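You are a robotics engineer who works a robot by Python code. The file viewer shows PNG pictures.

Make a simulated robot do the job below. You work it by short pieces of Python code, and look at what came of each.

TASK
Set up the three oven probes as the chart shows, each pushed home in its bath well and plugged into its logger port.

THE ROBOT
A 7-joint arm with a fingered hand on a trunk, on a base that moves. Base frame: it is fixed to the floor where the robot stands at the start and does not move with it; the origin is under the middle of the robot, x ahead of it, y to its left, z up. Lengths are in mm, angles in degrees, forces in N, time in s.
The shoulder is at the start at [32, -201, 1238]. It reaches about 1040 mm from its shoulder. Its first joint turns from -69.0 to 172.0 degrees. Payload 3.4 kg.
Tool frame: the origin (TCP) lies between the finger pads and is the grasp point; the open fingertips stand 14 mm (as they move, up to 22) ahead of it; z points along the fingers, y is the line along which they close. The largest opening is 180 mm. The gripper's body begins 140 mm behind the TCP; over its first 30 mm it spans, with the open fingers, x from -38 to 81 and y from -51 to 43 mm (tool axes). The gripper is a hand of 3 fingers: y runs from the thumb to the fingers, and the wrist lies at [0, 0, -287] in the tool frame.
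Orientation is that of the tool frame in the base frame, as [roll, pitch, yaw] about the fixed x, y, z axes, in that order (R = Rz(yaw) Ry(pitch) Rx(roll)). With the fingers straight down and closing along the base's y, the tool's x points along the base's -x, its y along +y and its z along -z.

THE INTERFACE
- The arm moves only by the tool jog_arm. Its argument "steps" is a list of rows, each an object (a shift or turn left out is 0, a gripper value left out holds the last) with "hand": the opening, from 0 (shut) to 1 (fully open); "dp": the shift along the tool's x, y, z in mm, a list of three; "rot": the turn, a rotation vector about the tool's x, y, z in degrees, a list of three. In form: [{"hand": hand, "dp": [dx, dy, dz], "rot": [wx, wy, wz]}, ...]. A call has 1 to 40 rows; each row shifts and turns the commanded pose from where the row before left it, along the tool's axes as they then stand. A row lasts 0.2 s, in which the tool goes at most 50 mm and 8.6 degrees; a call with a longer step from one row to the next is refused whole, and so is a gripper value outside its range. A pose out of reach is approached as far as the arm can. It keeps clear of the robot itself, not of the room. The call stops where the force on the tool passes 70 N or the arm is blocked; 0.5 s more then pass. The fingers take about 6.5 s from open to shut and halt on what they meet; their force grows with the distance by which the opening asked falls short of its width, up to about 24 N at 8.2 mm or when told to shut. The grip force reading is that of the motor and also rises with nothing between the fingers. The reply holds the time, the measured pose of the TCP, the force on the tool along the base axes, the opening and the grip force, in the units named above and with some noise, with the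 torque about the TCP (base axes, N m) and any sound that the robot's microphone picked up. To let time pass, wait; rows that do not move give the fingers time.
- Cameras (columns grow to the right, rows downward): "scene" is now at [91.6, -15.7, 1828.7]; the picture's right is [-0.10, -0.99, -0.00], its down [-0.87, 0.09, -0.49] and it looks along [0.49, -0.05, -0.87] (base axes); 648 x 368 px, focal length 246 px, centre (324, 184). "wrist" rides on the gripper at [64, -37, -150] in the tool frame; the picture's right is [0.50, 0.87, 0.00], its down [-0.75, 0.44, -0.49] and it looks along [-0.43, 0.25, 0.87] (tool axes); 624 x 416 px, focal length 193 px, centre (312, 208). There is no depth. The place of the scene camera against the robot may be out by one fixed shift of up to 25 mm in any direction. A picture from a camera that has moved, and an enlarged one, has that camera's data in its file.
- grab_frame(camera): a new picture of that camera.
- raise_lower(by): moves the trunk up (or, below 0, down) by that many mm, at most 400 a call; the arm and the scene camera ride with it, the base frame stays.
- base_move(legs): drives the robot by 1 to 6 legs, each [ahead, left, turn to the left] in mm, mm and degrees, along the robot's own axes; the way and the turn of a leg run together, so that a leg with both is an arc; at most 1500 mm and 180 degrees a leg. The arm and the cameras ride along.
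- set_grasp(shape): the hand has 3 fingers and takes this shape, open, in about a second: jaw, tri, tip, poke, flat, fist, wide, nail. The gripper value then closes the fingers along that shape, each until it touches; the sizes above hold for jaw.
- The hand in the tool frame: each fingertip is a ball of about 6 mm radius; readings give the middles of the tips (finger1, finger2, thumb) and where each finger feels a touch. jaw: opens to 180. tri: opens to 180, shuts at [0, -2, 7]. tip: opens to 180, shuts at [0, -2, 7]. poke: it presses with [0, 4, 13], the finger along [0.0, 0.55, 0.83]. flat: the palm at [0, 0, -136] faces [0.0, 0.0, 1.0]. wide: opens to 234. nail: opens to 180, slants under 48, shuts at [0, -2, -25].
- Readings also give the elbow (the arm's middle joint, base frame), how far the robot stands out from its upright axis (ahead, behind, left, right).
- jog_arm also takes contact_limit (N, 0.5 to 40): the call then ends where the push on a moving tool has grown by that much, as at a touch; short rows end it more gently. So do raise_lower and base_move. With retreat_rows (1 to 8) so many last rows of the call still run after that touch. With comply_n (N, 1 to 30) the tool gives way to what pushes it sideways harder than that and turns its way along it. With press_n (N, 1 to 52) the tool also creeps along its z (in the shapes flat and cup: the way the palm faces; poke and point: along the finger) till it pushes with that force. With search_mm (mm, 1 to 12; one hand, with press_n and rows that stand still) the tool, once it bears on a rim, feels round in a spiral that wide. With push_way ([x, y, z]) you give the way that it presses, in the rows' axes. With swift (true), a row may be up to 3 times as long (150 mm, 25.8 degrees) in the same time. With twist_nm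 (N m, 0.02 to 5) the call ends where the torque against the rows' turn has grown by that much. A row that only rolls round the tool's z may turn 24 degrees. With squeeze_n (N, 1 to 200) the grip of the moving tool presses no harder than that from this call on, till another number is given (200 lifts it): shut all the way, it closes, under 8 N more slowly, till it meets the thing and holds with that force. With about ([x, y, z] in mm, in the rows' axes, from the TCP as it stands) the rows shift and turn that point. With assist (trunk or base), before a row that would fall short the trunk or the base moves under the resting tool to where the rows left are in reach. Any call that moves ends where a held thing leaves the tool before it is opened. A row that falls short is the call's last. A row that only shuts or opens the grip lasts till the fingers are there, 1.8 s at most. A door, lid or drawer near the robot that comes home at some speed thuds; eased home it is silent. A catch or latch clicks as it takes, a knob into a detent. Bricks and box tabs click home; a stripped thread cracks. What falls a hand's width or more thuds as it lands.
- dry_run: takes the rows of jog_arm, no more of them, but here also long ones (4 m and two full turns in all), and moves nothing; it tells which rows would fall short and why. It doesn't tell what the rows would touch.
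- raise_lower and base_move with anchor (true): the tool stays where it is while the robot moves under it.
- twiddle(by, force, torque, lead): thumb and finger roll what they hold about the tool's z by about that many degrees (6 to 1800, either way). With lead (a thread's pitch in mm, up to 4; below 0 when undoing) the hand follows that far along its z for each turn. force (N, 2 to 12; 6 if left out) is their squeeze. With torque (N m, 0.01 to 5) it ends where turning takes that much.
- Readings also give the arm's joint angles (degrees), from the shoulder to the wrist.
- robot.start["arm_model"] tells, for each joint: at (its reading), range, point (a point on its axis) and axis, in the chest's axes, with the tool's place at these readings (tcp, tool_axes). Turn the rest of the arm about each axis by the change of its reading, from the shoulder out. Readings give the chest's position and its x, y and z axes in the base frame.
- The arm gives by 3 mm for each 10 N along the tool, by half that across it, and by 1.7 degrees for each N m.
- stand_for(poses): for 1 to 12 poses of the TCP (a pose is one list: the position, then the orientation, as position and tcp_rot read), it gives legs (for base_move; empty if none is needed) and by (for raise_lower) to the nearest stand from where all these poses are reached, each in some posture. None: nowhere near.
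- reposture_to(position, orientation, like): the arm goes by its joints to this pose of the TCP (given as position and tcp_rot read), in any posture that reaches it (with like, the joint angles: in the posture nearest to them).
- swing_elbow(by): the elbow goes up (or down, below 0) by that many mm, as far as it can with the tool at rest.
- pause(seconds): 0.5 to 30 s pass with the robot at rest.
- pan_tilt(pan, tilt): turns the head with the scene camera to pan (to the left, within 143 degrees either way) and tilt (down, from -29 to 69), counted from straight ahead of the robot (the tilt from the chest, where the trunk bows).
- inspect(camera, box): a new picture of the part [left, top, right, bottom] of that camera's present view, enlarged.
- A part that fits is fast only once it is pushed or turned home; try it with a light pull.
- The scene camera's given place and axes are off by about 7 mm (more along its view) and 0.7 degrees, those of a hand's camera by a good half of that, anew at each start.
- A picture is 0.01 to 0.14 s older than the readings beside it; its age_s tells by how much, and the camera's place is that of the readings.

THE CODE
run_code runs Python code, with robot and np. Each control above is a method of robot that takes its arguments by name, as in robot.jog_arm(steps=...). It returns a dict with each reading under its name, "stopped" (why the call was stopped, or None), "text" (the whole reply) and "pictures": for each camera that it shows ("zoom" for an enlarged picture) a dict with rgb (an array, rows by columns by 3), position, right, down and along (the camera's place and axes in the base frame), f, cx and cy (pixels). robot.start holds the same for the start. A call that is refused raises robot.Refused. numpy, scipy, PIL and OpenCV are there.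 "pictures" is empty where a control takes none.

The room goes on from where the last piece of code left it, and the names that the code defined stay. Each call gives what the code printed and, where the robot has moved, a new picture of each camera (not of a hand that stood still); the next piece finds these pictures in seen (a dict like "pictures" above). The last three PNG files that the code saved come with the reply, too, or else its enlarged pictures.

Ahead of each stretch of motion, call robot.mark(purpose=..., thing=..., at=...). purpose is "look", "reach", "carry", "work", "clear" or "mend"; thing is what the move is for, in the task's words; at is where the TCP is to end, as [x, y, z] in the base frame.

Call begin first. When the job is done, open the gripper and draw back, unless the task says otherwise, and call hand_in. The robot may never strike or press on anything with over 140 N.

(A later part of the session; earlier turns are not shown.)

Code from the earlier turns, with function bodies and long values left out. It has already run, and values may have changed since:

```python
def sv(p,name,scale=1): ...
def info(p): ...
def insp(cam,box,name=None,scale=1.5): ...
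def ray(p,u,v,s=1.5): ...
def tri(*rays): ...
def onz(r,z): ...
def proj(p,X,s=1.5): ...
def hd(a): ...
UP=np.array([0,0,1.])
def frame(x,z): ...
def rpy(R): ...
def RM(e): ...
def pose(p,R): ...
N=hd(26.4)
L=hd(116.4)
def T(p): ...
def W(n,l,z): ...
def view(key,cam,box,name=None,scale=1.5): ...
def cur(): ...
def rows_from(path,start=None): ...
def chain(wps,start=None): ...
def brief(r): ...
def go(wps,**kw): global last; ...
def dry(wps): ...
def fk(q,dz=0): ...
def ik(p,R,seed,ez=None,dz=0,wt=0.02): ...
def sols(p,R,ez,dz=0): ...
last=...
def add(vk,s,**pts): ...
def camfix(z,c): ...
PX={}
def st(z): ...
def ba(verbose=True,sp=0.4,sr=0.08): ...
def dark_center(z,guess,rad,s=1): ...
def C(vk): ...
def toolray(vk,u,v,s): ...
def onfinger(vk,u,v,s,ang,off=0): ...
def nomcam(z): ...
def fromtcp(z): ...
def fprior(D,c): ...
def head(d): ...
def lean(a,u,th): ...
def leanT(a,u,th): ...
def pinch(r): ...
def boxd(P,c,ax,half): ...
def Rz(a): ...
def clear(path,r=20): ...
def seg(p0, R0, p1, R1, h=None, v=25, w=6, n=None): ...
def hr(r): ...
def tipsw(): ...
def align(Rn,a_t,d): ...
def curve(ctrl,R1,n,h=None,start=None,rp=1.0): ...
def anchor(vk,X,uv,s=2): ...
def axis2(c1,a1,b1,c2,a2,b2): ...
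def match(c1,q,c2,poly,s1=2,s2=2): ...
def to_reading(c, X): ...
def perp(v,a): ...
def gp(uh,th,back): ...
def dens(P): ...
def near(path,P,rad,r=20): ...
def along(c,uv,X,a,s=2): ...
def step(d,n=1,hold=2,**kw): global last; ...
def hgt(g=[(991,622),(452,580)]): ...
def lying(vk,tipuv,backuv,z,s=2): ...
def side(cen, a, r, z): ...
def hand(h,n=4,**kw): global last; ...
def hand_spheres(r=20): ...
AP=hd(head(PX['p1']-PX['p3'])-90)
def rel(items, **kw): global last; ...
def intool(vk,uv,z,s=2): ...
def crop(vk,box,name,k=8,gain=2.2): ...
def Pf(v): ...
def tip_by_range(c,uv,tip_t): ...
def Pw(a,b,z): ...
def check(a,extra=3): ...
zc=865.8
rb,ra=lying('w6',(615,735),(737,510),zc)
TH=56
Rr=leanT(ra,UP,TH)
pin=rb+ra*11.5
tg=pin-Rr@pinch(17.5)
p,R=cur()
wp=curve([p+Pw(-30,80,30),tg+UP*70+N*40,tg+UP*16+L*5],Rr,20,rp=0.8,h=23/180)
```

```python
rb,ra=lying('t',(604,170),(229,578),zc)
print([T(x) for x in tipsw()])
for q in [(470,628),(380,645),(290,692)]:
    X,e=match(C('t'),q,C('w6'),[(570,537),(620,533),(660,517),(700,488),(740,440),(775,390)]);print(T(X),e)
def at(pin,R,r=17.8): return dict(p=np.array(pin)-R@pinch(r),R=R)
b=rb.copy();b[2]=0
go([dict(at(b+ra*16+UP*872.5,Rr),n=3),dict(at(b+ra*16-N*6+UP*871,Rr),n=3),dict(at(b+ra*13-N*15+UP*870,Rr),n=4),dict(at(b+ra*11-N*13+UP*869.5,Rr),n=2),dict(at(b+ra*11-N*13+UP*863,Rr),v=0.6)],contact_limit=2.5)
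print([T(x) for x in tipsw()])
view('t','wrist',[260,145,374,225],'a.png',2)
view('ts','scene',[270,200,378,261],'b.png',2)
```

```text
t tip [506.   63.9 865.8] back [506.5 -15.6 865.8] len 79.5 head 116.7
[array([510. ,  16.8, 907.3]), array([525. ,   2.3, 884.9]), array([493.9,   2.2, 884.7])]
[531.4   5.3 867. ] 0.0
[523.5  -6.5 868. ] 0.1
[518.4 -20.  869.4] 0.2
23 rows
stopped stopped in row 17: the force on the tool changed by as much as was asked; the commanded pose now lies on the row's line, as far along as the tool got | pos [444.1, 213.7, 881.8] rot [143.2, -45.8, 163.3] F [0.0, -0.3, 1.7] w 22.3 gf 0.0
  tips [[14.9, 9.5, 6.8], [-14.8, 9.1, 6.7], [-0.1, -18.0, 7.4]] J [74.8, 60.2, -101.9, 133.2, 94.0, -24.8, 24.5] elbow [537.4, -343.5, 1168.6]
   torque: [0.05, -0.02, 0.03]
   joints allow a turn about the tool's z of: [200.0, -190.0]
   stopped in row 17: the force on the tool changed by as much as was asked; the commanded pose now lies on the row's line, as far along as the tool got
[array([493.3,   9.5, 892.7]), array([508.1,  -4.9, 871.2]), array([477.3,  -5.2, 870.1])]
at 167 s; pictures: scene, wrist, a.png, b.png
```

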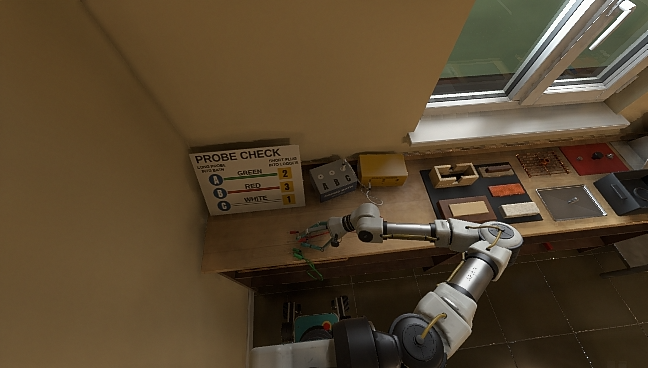

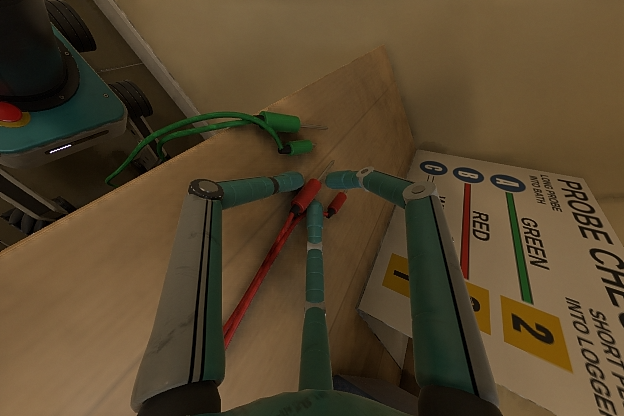

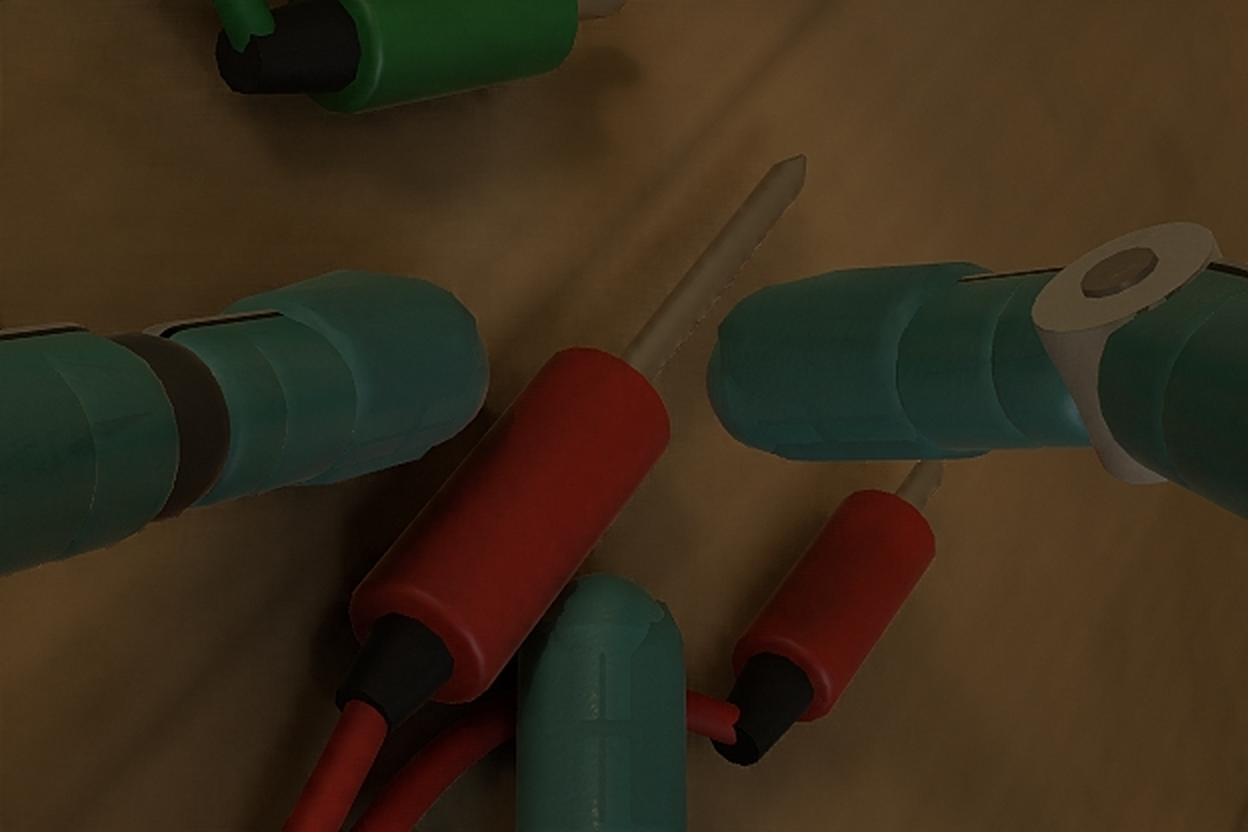

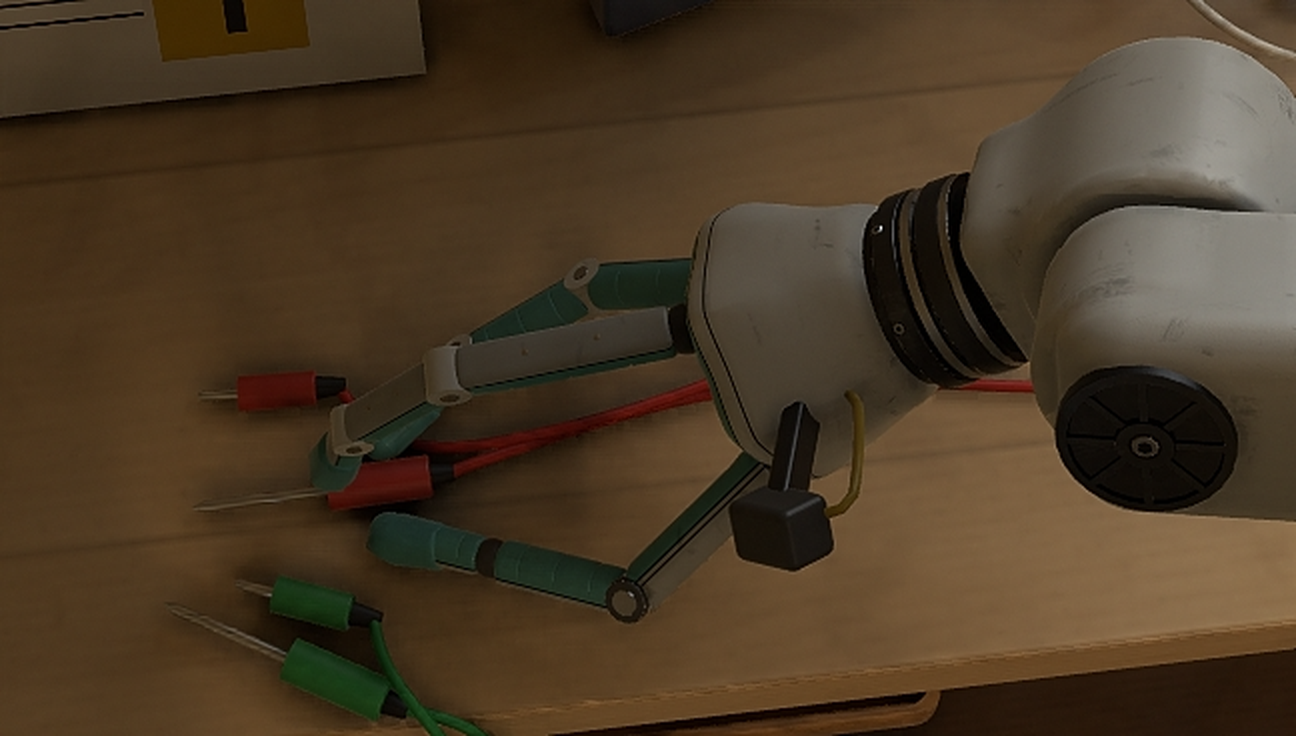

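```python
robot.mark(purpose='mend',thing='red probe',at=(cur()[0]-UP*4).tolist())
rel([(N*6+UP*2.0,4,38),(UP*9,2,None),(-N*6-UP*2,4,22)])
view('t0','wrist',[260,155,384,245],'c.png',2)
rel([(-UP*7,2,None),(-UP*9,15,None)],contact_limit=2.5)
print([T(x) for x in tipsw()])
view('t','wrist',[260,145,374,225],'a.png',2)
view('ts','scene',[270,200,378,261],'b.png',2)
```

```text
stopped None | pos [443.4, 211.5, 888.0] rot [143.3, -45.9, 163.2] F [0.1, 0.6, -0.3] w 21.0 gf 0.0
  tips [[15.7, 8.3, 7.1], [-14.8, 9.1, 6.7], [0.4, -16.8, 7.6]] J [75.2, 60.8, -101.2, 134.0, 94.3, -25.5, 25.1] elbow [538.6, -346.1, 1173.6]
   torque: [-0.01, -0.03, 0.03]
   joints allow a turn about the tool's z of: [200.0, -190.0]
stopped stopped in row 12: the force on the tool changed by as much as was asked; the commanded pose now lies on the row's line, as far along as the tool got | pos [444.4, 213.4, 878.6] rot [143.3, -45.9, 163.2] F [-0.3, 0.8, 1.4] w 22.0 gf 0.0
  tips [[15.7, 8.3, 7.1], [-14.8, 9.1, 6.7], [-0.1, -17.0, 6.9]] J [74.0, 60.2, -101.3, 133.0, 94.0, -25.0, 24.2] elbow [539.8, -339.5, 1167.8]
   torque: [0.03, 0.0, -0.02]
   touch: [-, -, [-3.9, -18.9, 14.1]]
   joints allow a turn about the tool's z of: [200.0, -190.0]
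   stopped in row 12: the force on the tool changed by as much as was asked; the commanded pose now lies on the row's line, as far along as the tool got
[array([492.1,   9.3, 889.4]), array([508.2,  -5.3, 868. ]), array([478.3,  -5.7, 867.6])]
at 172 s; pictures: scene, wrist, c.png, a.png, b.png
```

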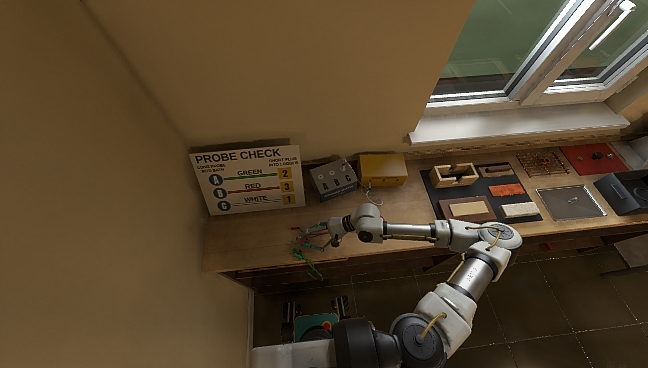

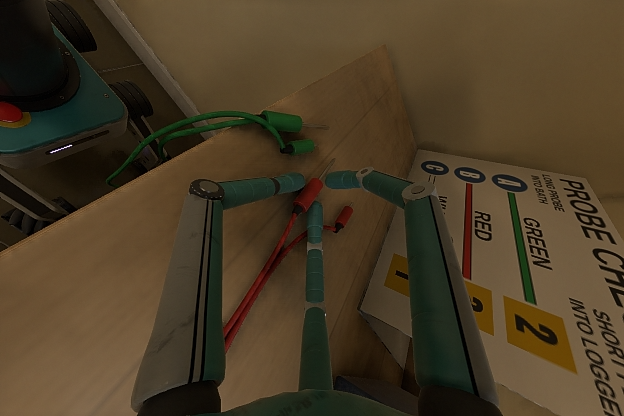

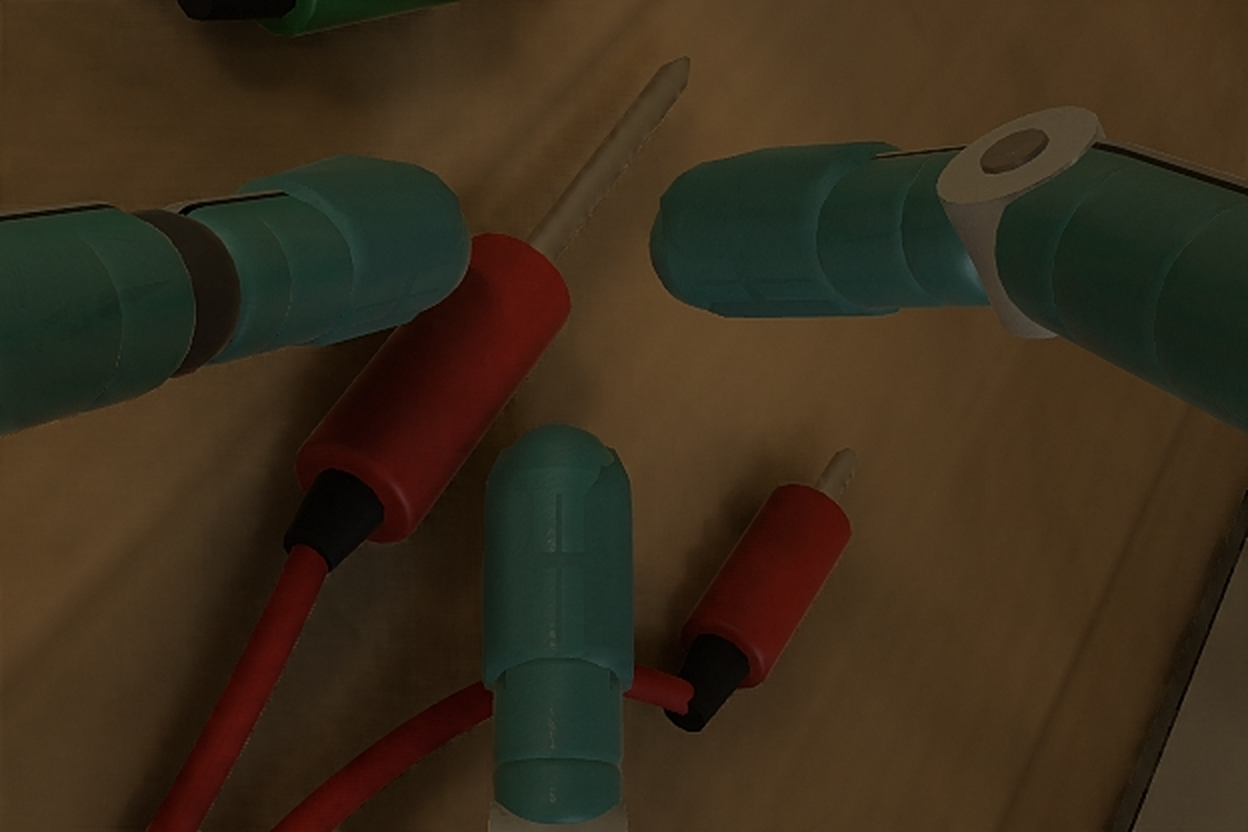

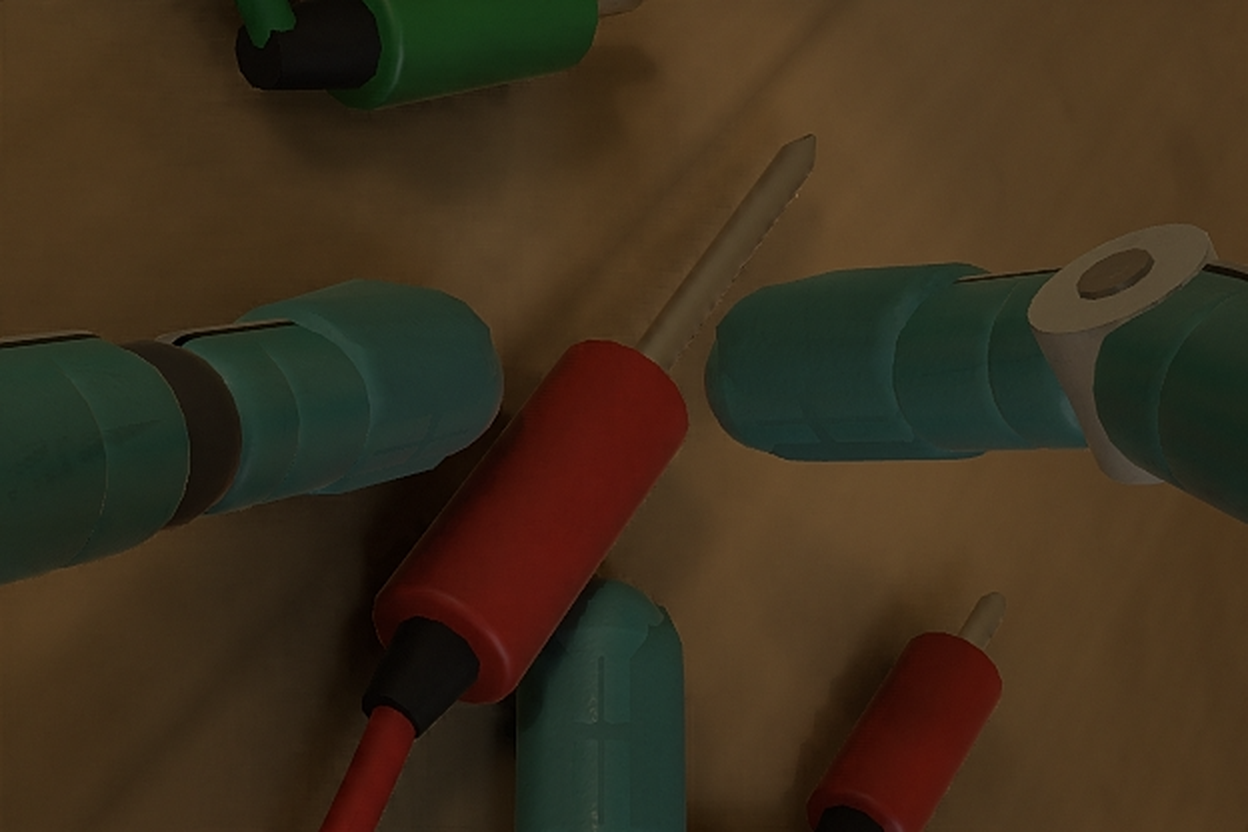

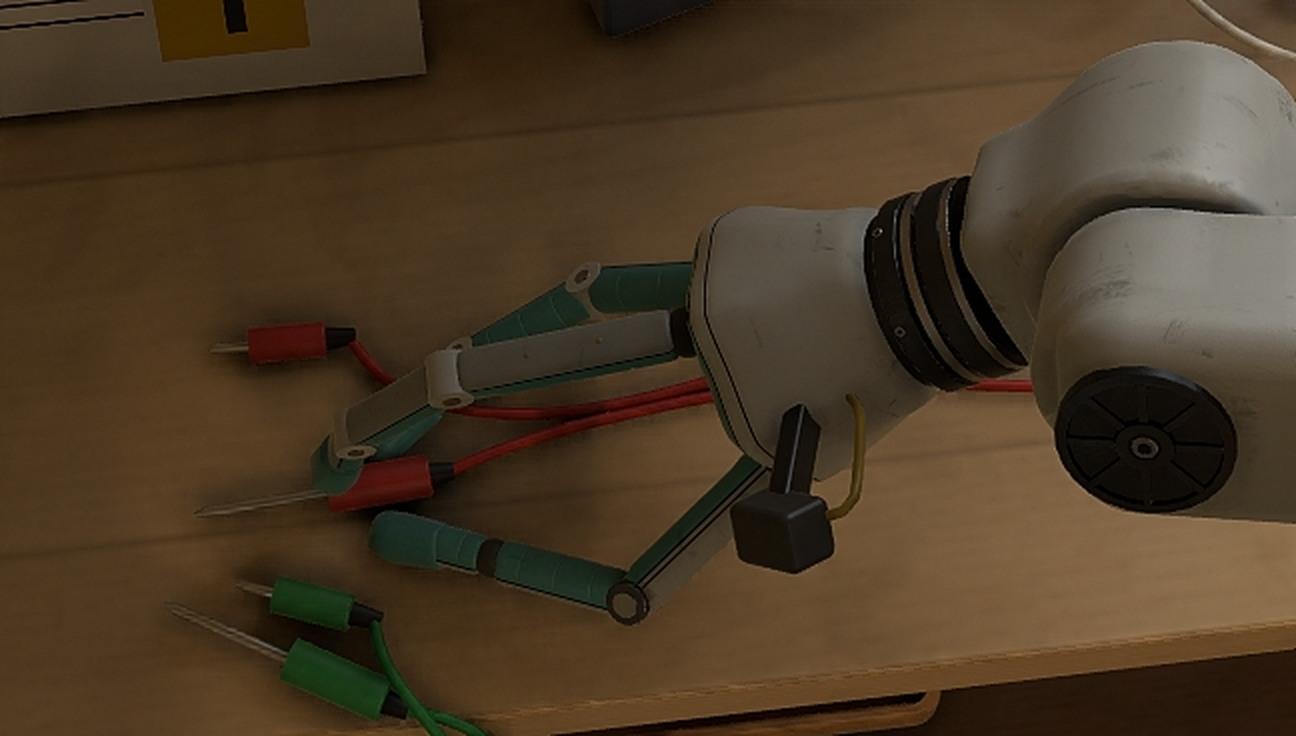

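```python
robot.mark(purpose='carry',thing='red probe',at=(PX['B']+UP*30).tolist())
rel([(-UP*1.5+N*0.5,2,19),(-UP*1.7,2,15),(0,3,None)],squeeze_n=2.7)
print([T(x) for x in tipsw()])
view('t0','wrist',[270,140,374,209],'c.png',2)
rel([(UP*1.5,2,12),(UP*4,2,None),(UP*25,4,None)])
view('t','wrist',[270,140,374,209],'a.png',2)
view('ts','scene',[270,180,410,260],'b.png',2)
```

```text
stopped None | pos [443.9, 213.7, 875.3] rot [143.3, -46.1, 163.3] F [-0.9, -1.5, 3.5] w 14.3 gf 0.6
  tips [[8.8, 5.3, 5.7], [-10.9, 7.6, 8.2], [-0.5, -13.4, 6.9]] J [73.7, 60.1, -101.3, 132.8, 94.2, -24.9, 23.8] elbow [536.2, -340.3, 1165.4]
   mean force: [-1.19, -0.76, 3.4]
   torque: [0.02, 0.06, -0.01]
   touch: [-, [-8.9, 3.2, 6.8], [-3.0, -11.9, 11.9]]
   joints allow a turn about the tool's z of: [200.0, -190.0]
[array([492.7,   4.5, 880.7]), array([504.6,  -2.1, 866. ]), array([481.2,  -4.4, 865.6])]
stopped None | pos [443.8, 212.9, 905.7] rot [143.3, -45.8, 163.2] F [-0.4, -0.1, 0.0] w 14.0 gf 2.1
  tips [[6.7, 4.4, 5.4], [-10.2, 7.9, 6.6], [-0.5, -13.4, 6.9]] J [76.0, 61.5, -99.4, 135.5, 94.5, -27.0, 27.0] elbow [537.4, -347.3, 1175.7]
   torque: [-0.06, -0.01, -0.01]
   touch: [[3.2, 3.1, 9.0], [-8.3, 3.7, 6.2], [-2.2, -9.9, 6.3]]
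   joints allow a turn about the tool's z of: [200.0, -200.0]
at 177 s; pictures: scene, wrist, c.png, a.png, b.png
```

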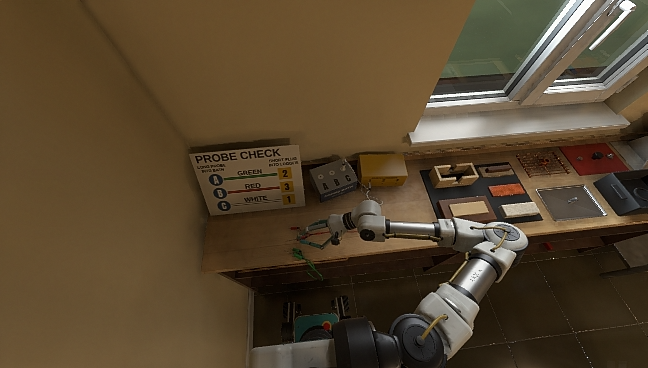

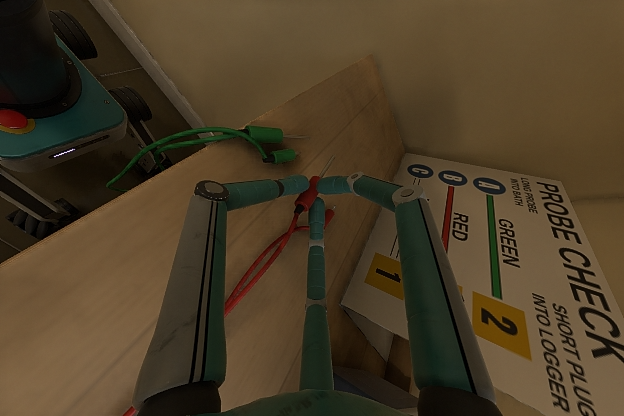

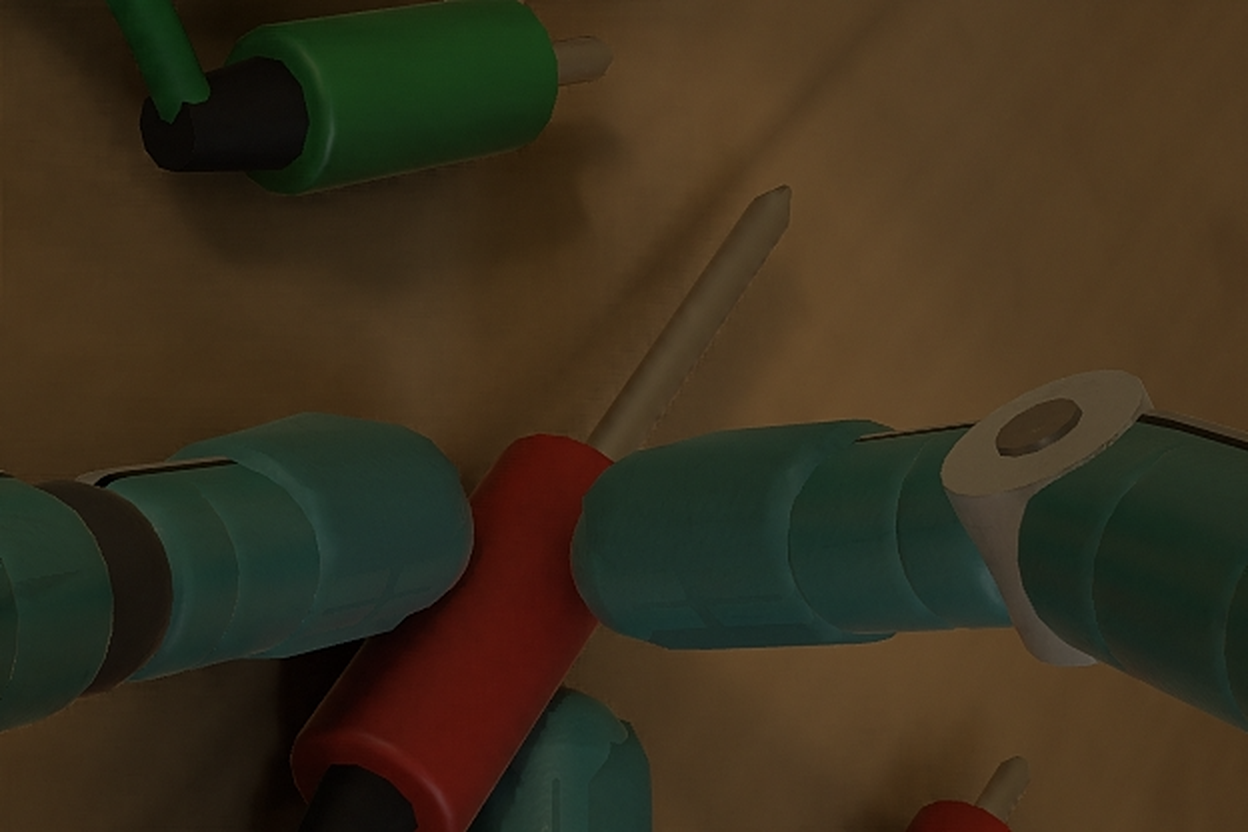

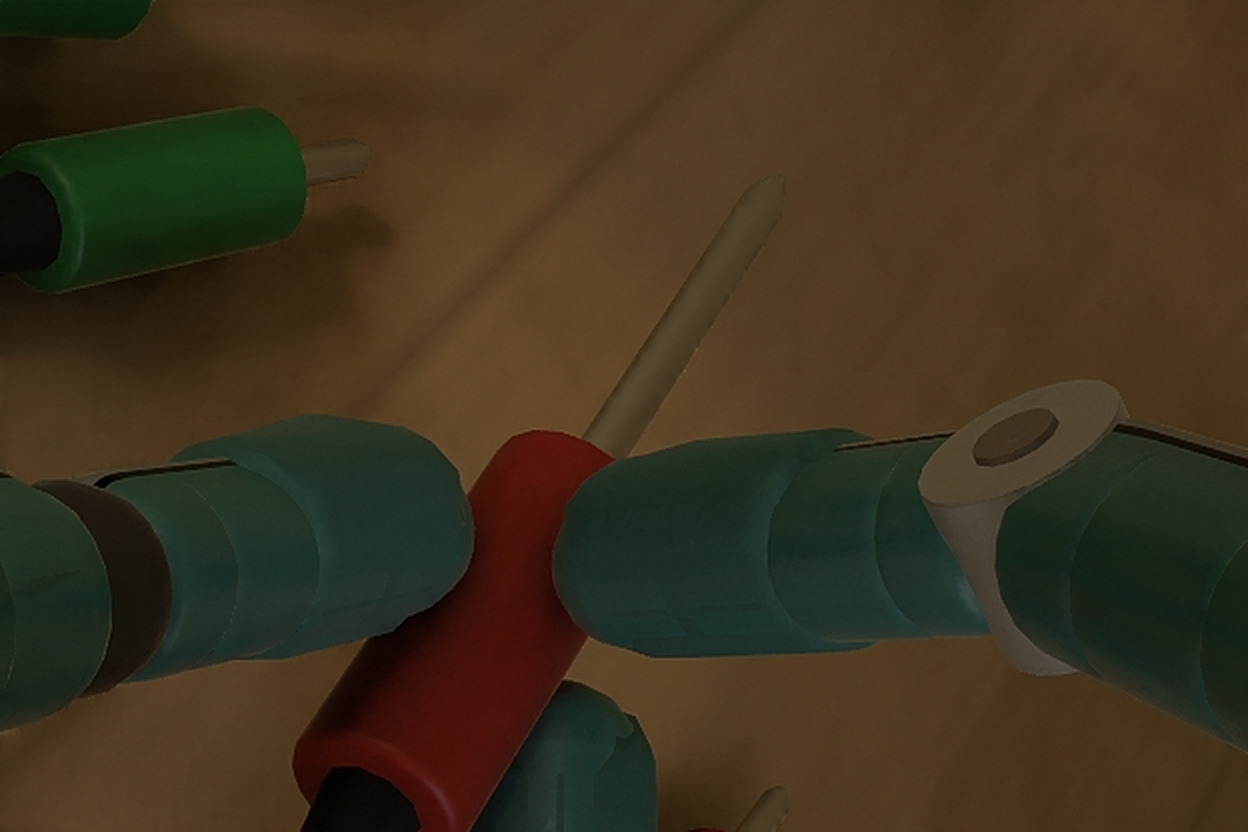

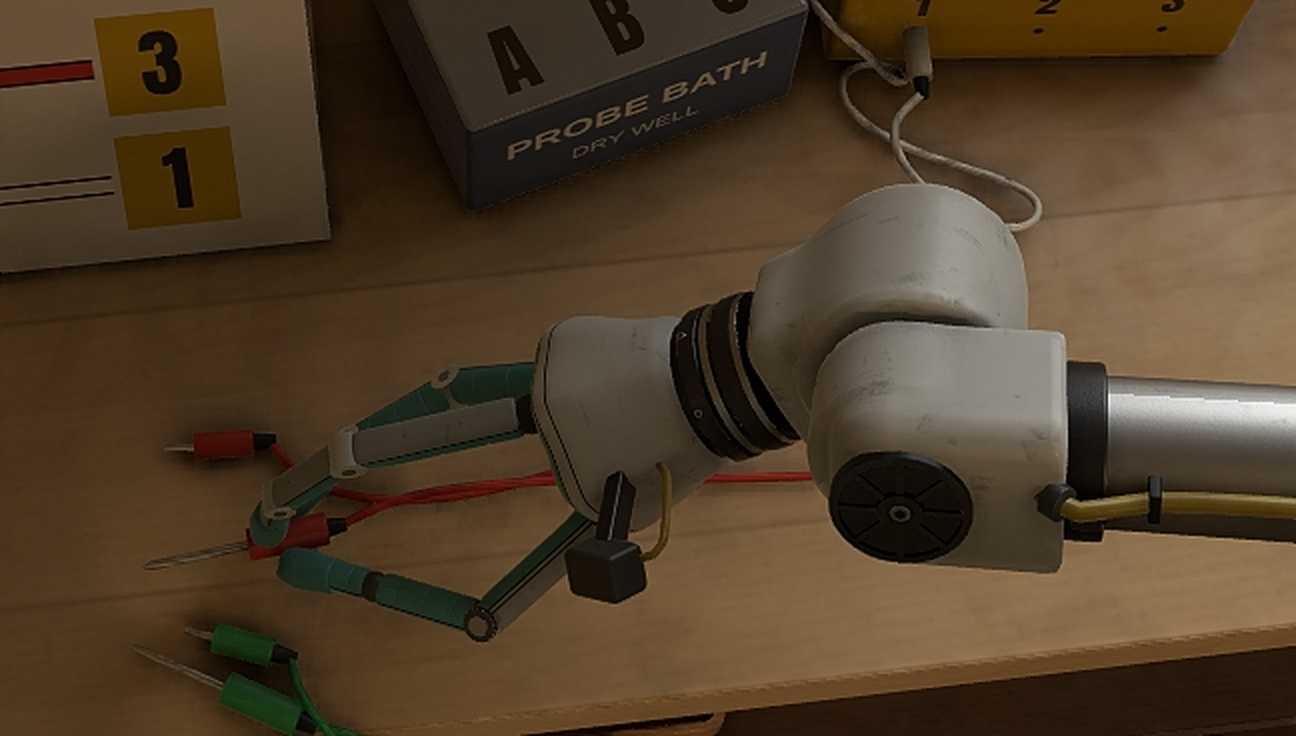

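```python
tip_t=intool('t0',(785,180),865.5);bk_t=intool('t0',(378,802),865.5);a_t=tip_t-bk_t;print(np.linalg.norm(a_t));a_t/=np.linalg.norm(a_t)
H=PX['B'];Rb=align(leanT(-UP,hd(230),TH),a_t,-UP);pe=H+UP*12-Rb@tip_t
p,R=cur()
wp=curve([p+UP*110+N*40,pe+UP*30-N*70,pe],Rb,30)
wc=dens([PX['C']+W(*x) for x in [(0,0,0),(0,0,58),(8,0,63),(15,-3,50),(0,-30,5),(-50,-70,-15)]])
print(clear(chain(wp),14),near(chain(wp+[dict(p=pe-UP*57)]),wc,6,14)[-8:]);print([T(w['p']+w['R']@tip_t) for w in wp[::3]])
r=robot.dry_run(steps=rows_from(chain(wp)));print(r['text'][:200])
if r['text'].startswith('every'):
    go(wp)
    view('t','wrist',[280,130,384,214],'a.png',2)
    view('ts','scene',[285,140,393,201],'b.png',2)
    view('tw','scene',[260,140,440,260],'c.png',2)
```

```text
79.84725801241714
{'table': (35.5, 0, 30), 'bath': (58.7, 29, 0), 'logger': (118.2, 29, 4), 'wall': (63.2, 29, 34), 'chart': (70.9, 17, 15)} [39.6 35.2 31.9 29.4 27.3 14.8  2.5 -5.6]
[array([488.6,  61.3, 899.7]), array([497.6,  56.9, 917.9]), array([513.6,  44.5, 937.3]), array([537.8,  22.2, 954.2]), array([569.8,  -8.8, 966.4]), array([607.2, -45.2, 972.7]), array([646.5, -81.6, 973.8]), array([ 683.6, -112.9,  970.9]), array([ 715. , -135.6,  965.6]), array([ 738.6, -149. ,  959.6])]
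every row is in reach
fingertips at the last pose, as now bent (base frame): [[731.0, 185.0, 1015.0], [730.0, 201.0, 1022.0], [749.0, 188.0, 1021.0]]
30 rows
stopped None | pos [734.6, 187.6, 1023.5] rot [-166.5, 31.4, -97.6] F [-0.9, -0.9, 0.7] w 13.9 gf 2.7
  tips [[6.7, 4.4, 5.4], [-10.2, 7.9, 6.6], [-0.5, -13.4, 6.9]] J [101.0, 54.7, -100.4, 121.7, 70.4, -57.8, -68.9] elbow [562.1, -307.2, 1271.5]
   torque: [-0.03, 0.0, -0.01]
   touch: [[3.0, 2.2, 9.0], [-7.7, 4.2, 7.3], [-1.9, -9.4, 6.7]]
   joints allow a turn about the tool's z of: [250.0, -100.0]
at 184 s; pictures: scene, wrist, a.png, b.png, c.png
```

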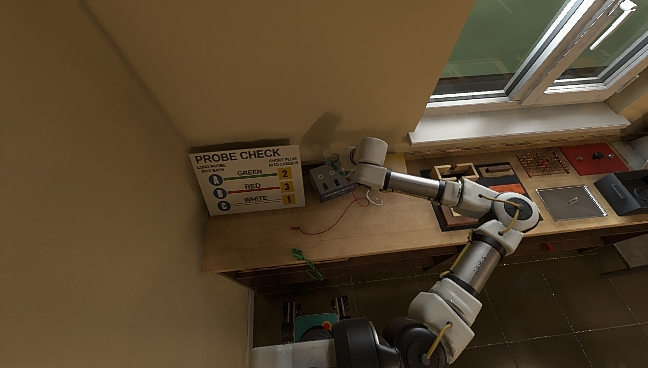

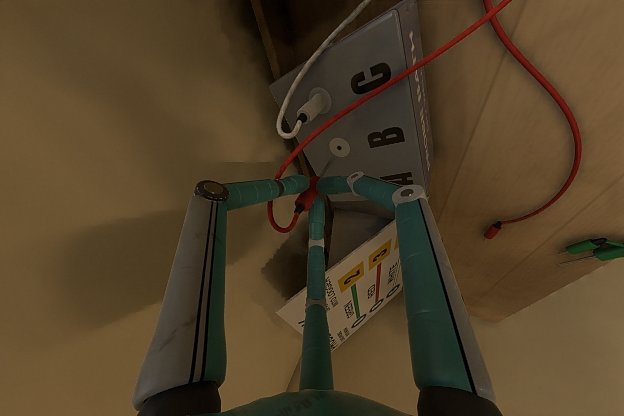

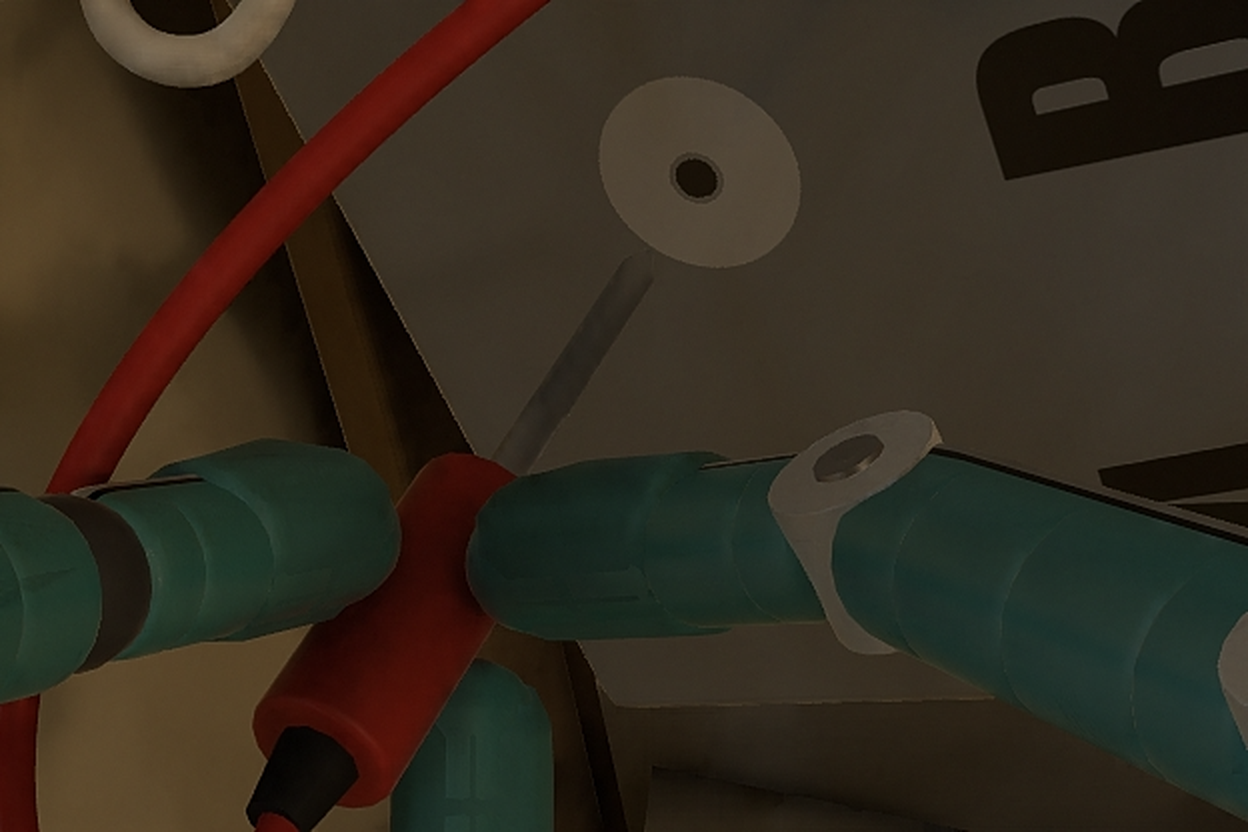

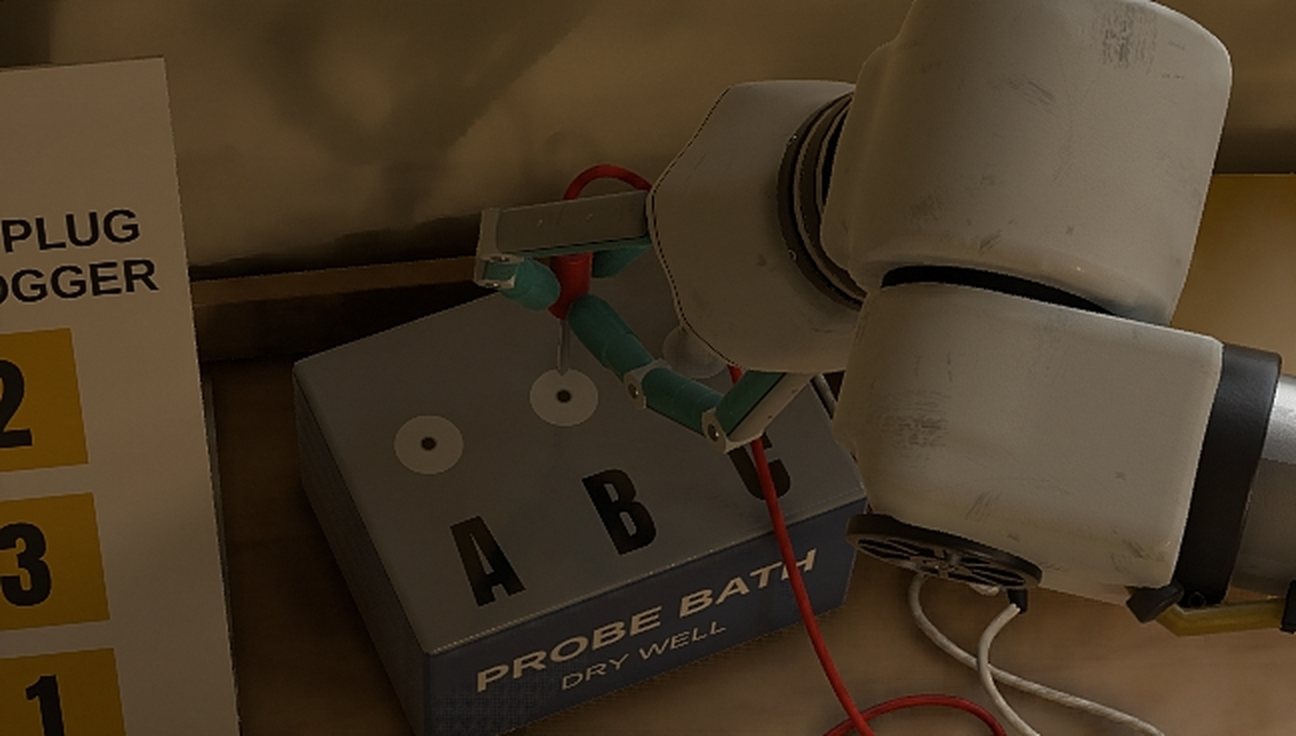

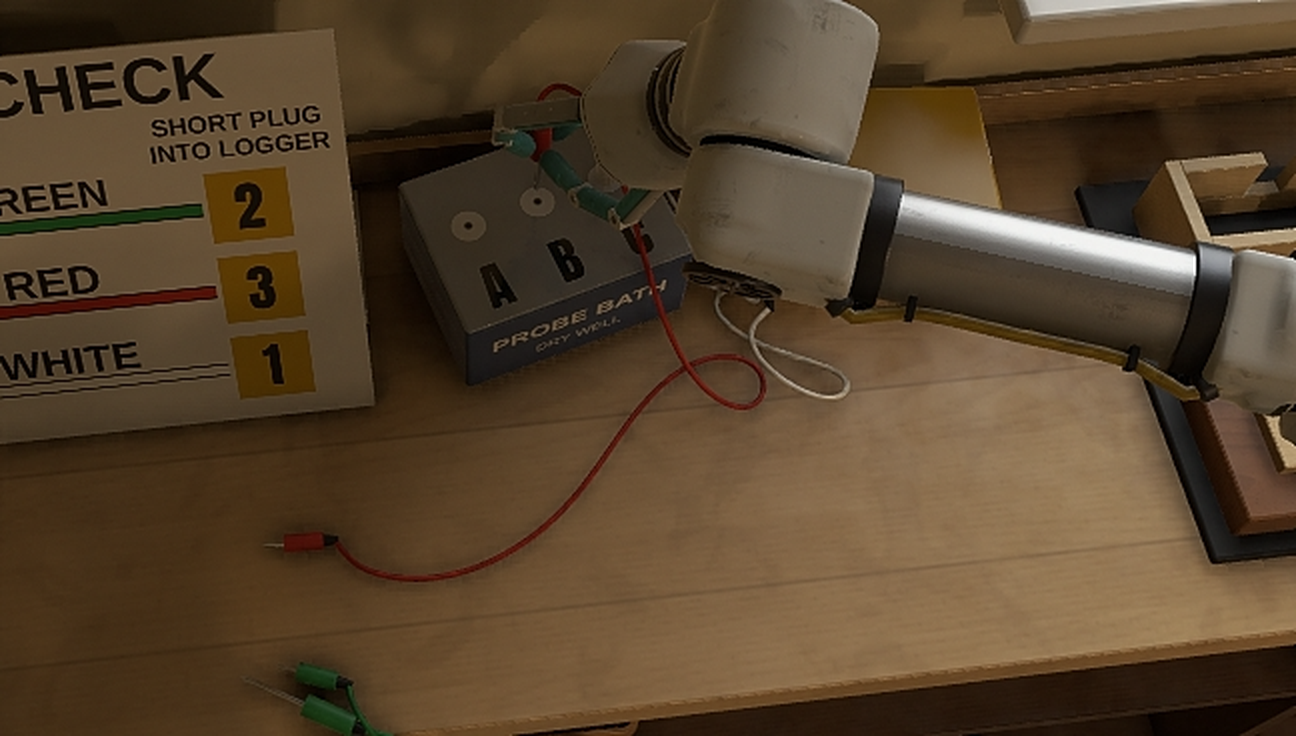

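```python
crop('t',(590,150,740,330),'a.png',5,3);crop('ts',(520,320,610,420),'b.png',8,3)
cw=anchor('t',H,(697,177.5));cs=anchor('ts',H,(564,396))
tip,e=tri(ray(cw,648,252,2),ray(cs,562,376,2));print(T(tip-H),e,T(tip_by_range(cw,(648,252),tip_t)-H))
with np.printoptions(precision=3): print(T(axis2(cw,(648,252),(325,745),cs,(562,376),(573,255))))
```

```text
[ 0.6  1.2 13. ] [0.4, 0.4] [ 1.   1.4 13. ]
[ 0.01   0.012 -1.   ]
at 184 s; pictures: a.png, b.png
```

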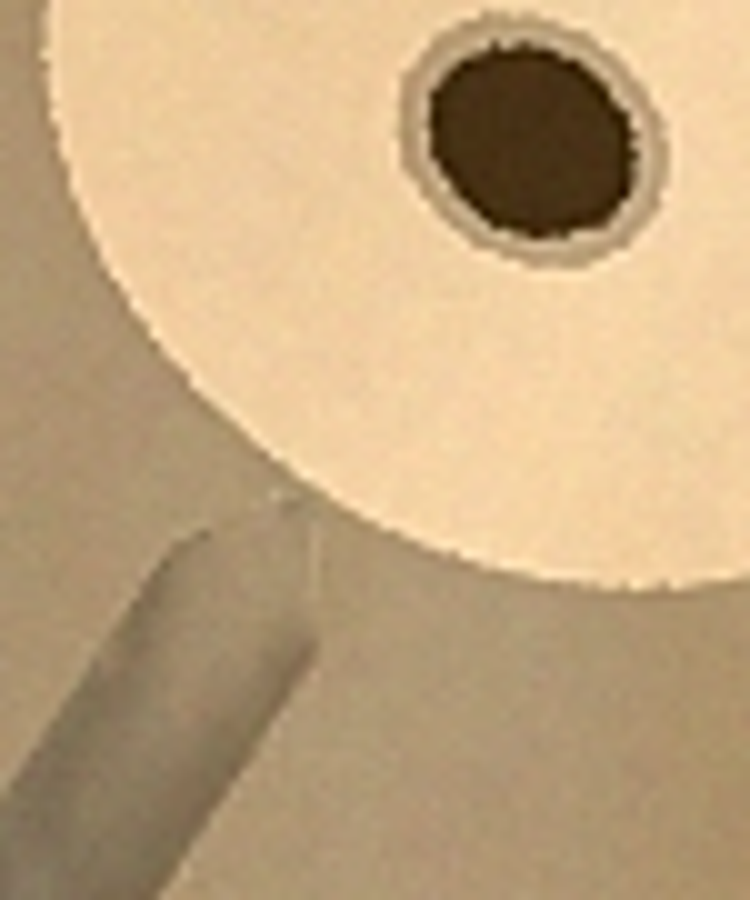

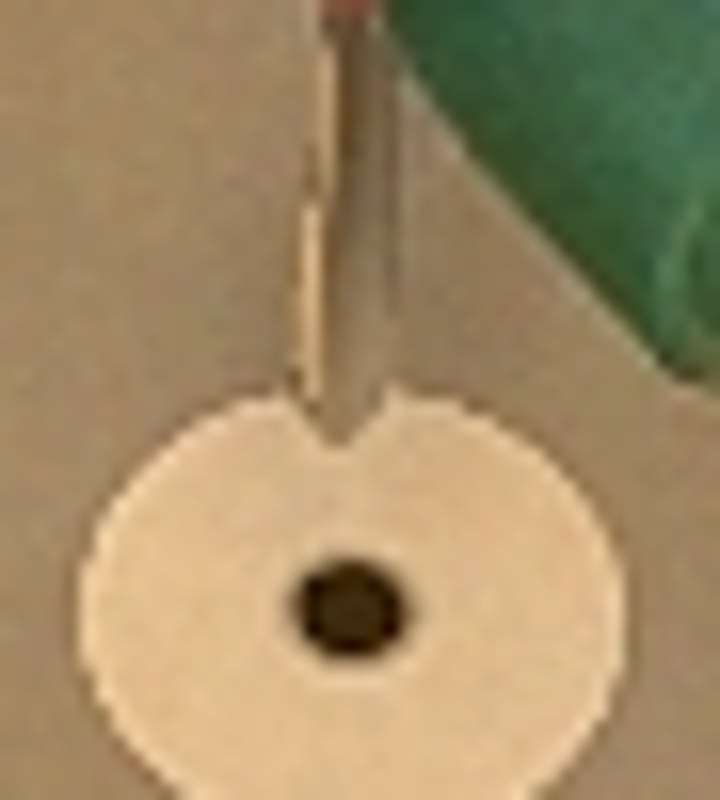

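```python
tip,e=tri(ray(cw,651.5,249,2),ray(cs,562.3,377,2));d=H-tip;d[2]=0
rel([(d-UP*7,2,None),(-UP*3,2,None)])
view('t','wrist',[280,130,384,214]);view('ts','scene',[285,140,393,201])
crop('t',(580,170,730,330),'a.png',5,3);crop('ts',(520,340,610,430),'b.png',8,3)
```

```text
stopped None | pos [733.2, 187.0, 1013.8] rot [-166.5, 31.5, -97.5] F [-0.6, -0.3, -0.9] w 13.9 gf 2.8
  tips [[6.7, 4.4, 5.4], [-10.2, 7.9, 6.6], [-0.5, -13.4, 6.9]] J [99.9, 54.9, -100.8, 121.9, 68.9, -57.1, -68.5] elbow [565.4, -304.4, 1265.8]
   torque: [0.02, 0.0, -0.02]
   touch: [[2.6, 2.4, 8.5], [-8.1, 4.2, 7.0], [-2.0, -8.6, 6.5]]
   joints allow a turn about the tool's z of: [250.0, -110.0]
at 185 s; pictures: scene, wrist, a.png, b.png
```

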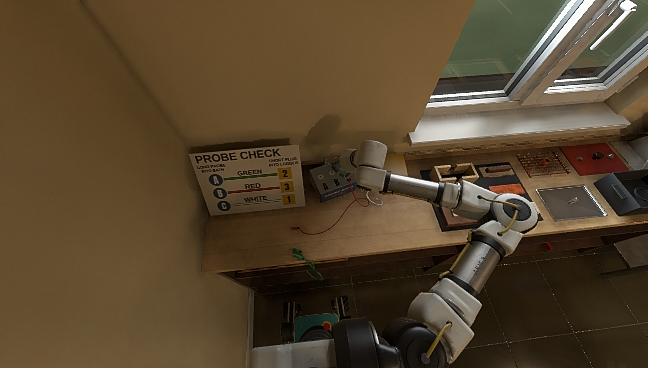

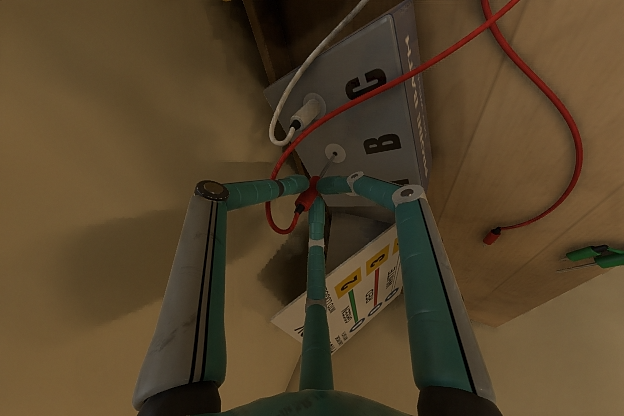

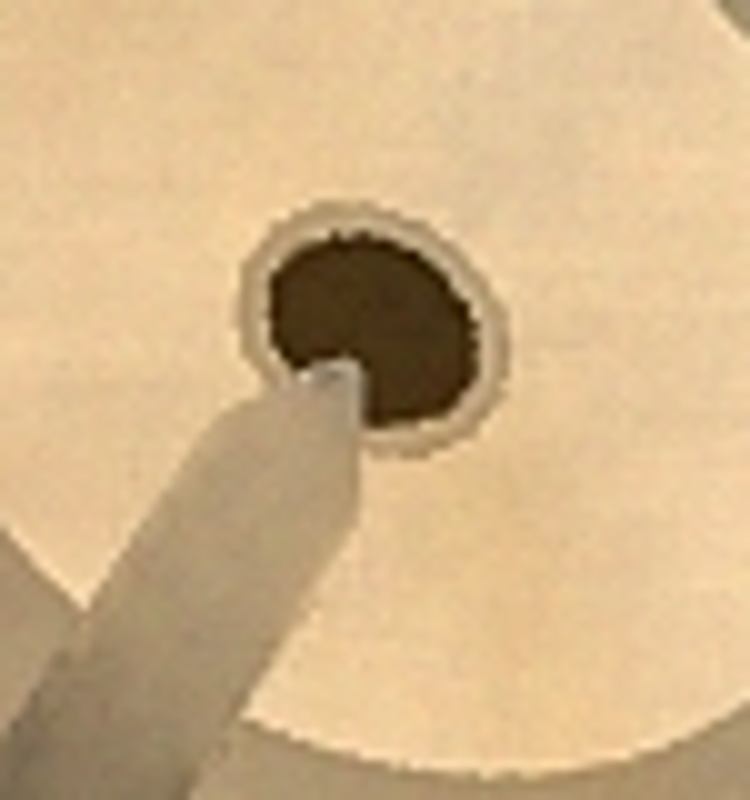

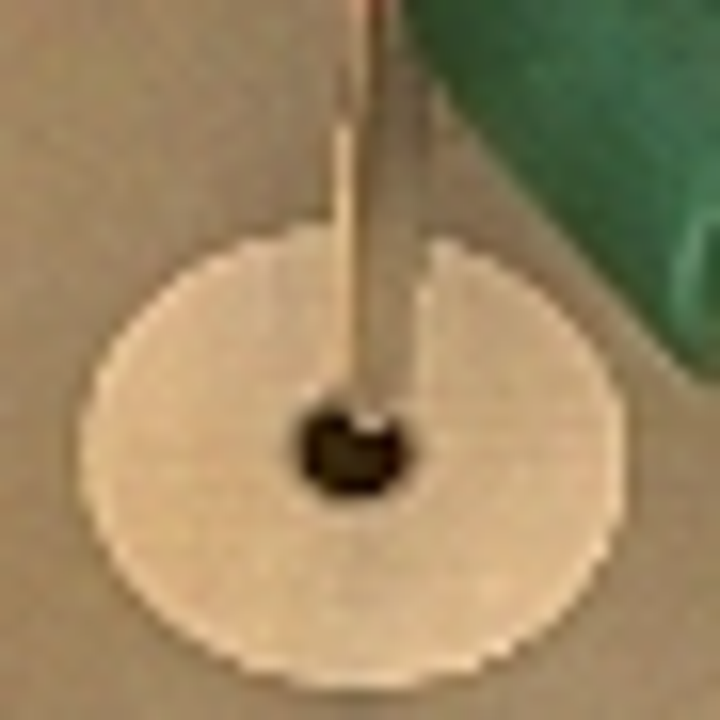

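```python
cw=anchor('t',H,(654.5,236));Hr=to_reading(cw,H);print(Hr-H)
rel([(L*0.5-UP*1,1,None),(-UP*9,6,None)],contact_limit=2.5)
if last['stopped'] is None:
    p,R=cur();Q=Rz(-28);p1=Hr+Q@(p-Hr)-UP*14
    go([dict(p=p1,R=Q@R,n=7)],contact_limit=3)
print([T(x-Hr) for x in tipsw()])
view('t','wrist',[255,130,384,240],'a.png',2)
view('ts','scene',[285,140,393,201],'b.png',2)
```

```text
[-0.2 -0.6  1.4]
stopped None | pos [733.0, 187.3, 1003.4] rot [-166.5, 31.6, -97.7] F [0.3, -0.3, -0.5] w 13.9 gf 2.5
  tips [[6.7, 4.4, 5.4], [-10.2, 7.9, 6.6], [-0.5, -13.4, 6.9]] J [98.9, 54.9, -101.2, 121.9, 67.6, -56.5, -68.1] elbow [563.7, -305.8, 1266.3]
   torque: [0.03, -0.02, -0.01]
   touch: [[2.9, 1.9, 8.6], [-7.6, 3.7, 7.4], [-1.6, -8.8, 7.4]]
   joints allow a turn about the tool's z of: [250.0, -110.0]
7 rows
stopped None | pos [729.5, 189.9, 992.4] rot [-166.4, 31.9, -125.7] F [0.5, 0.3, 1.9] w 13.9 gf 3.1
  tips [[6.7, 4.4, 5.4], [-10.2, 7.9, 6.6], [-0.5, -13.4, 6.9]] J [96.7, 46.7, -102.8, 124.5, 52.6, -73.0, -28.8] elbow [584.5, -256.6, 1255.3]
   torque: [0.01, -0.02, -0.02]
   touch: [[3.4, 1.8, 8.4], [-7.4, 3.5, 7.4], [-2.0, -8.3, 6.9]]
   joints allow a turn about the tool's z of: [290.0, -160.0]
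[array([-14.7,   1.4,  37.9]), array([-2.6, 11.4, 45.2]), array([ -2.3, -12. ,  44.1])]
at 188 s; pictures: scene, wrist, a.png, b.png
```

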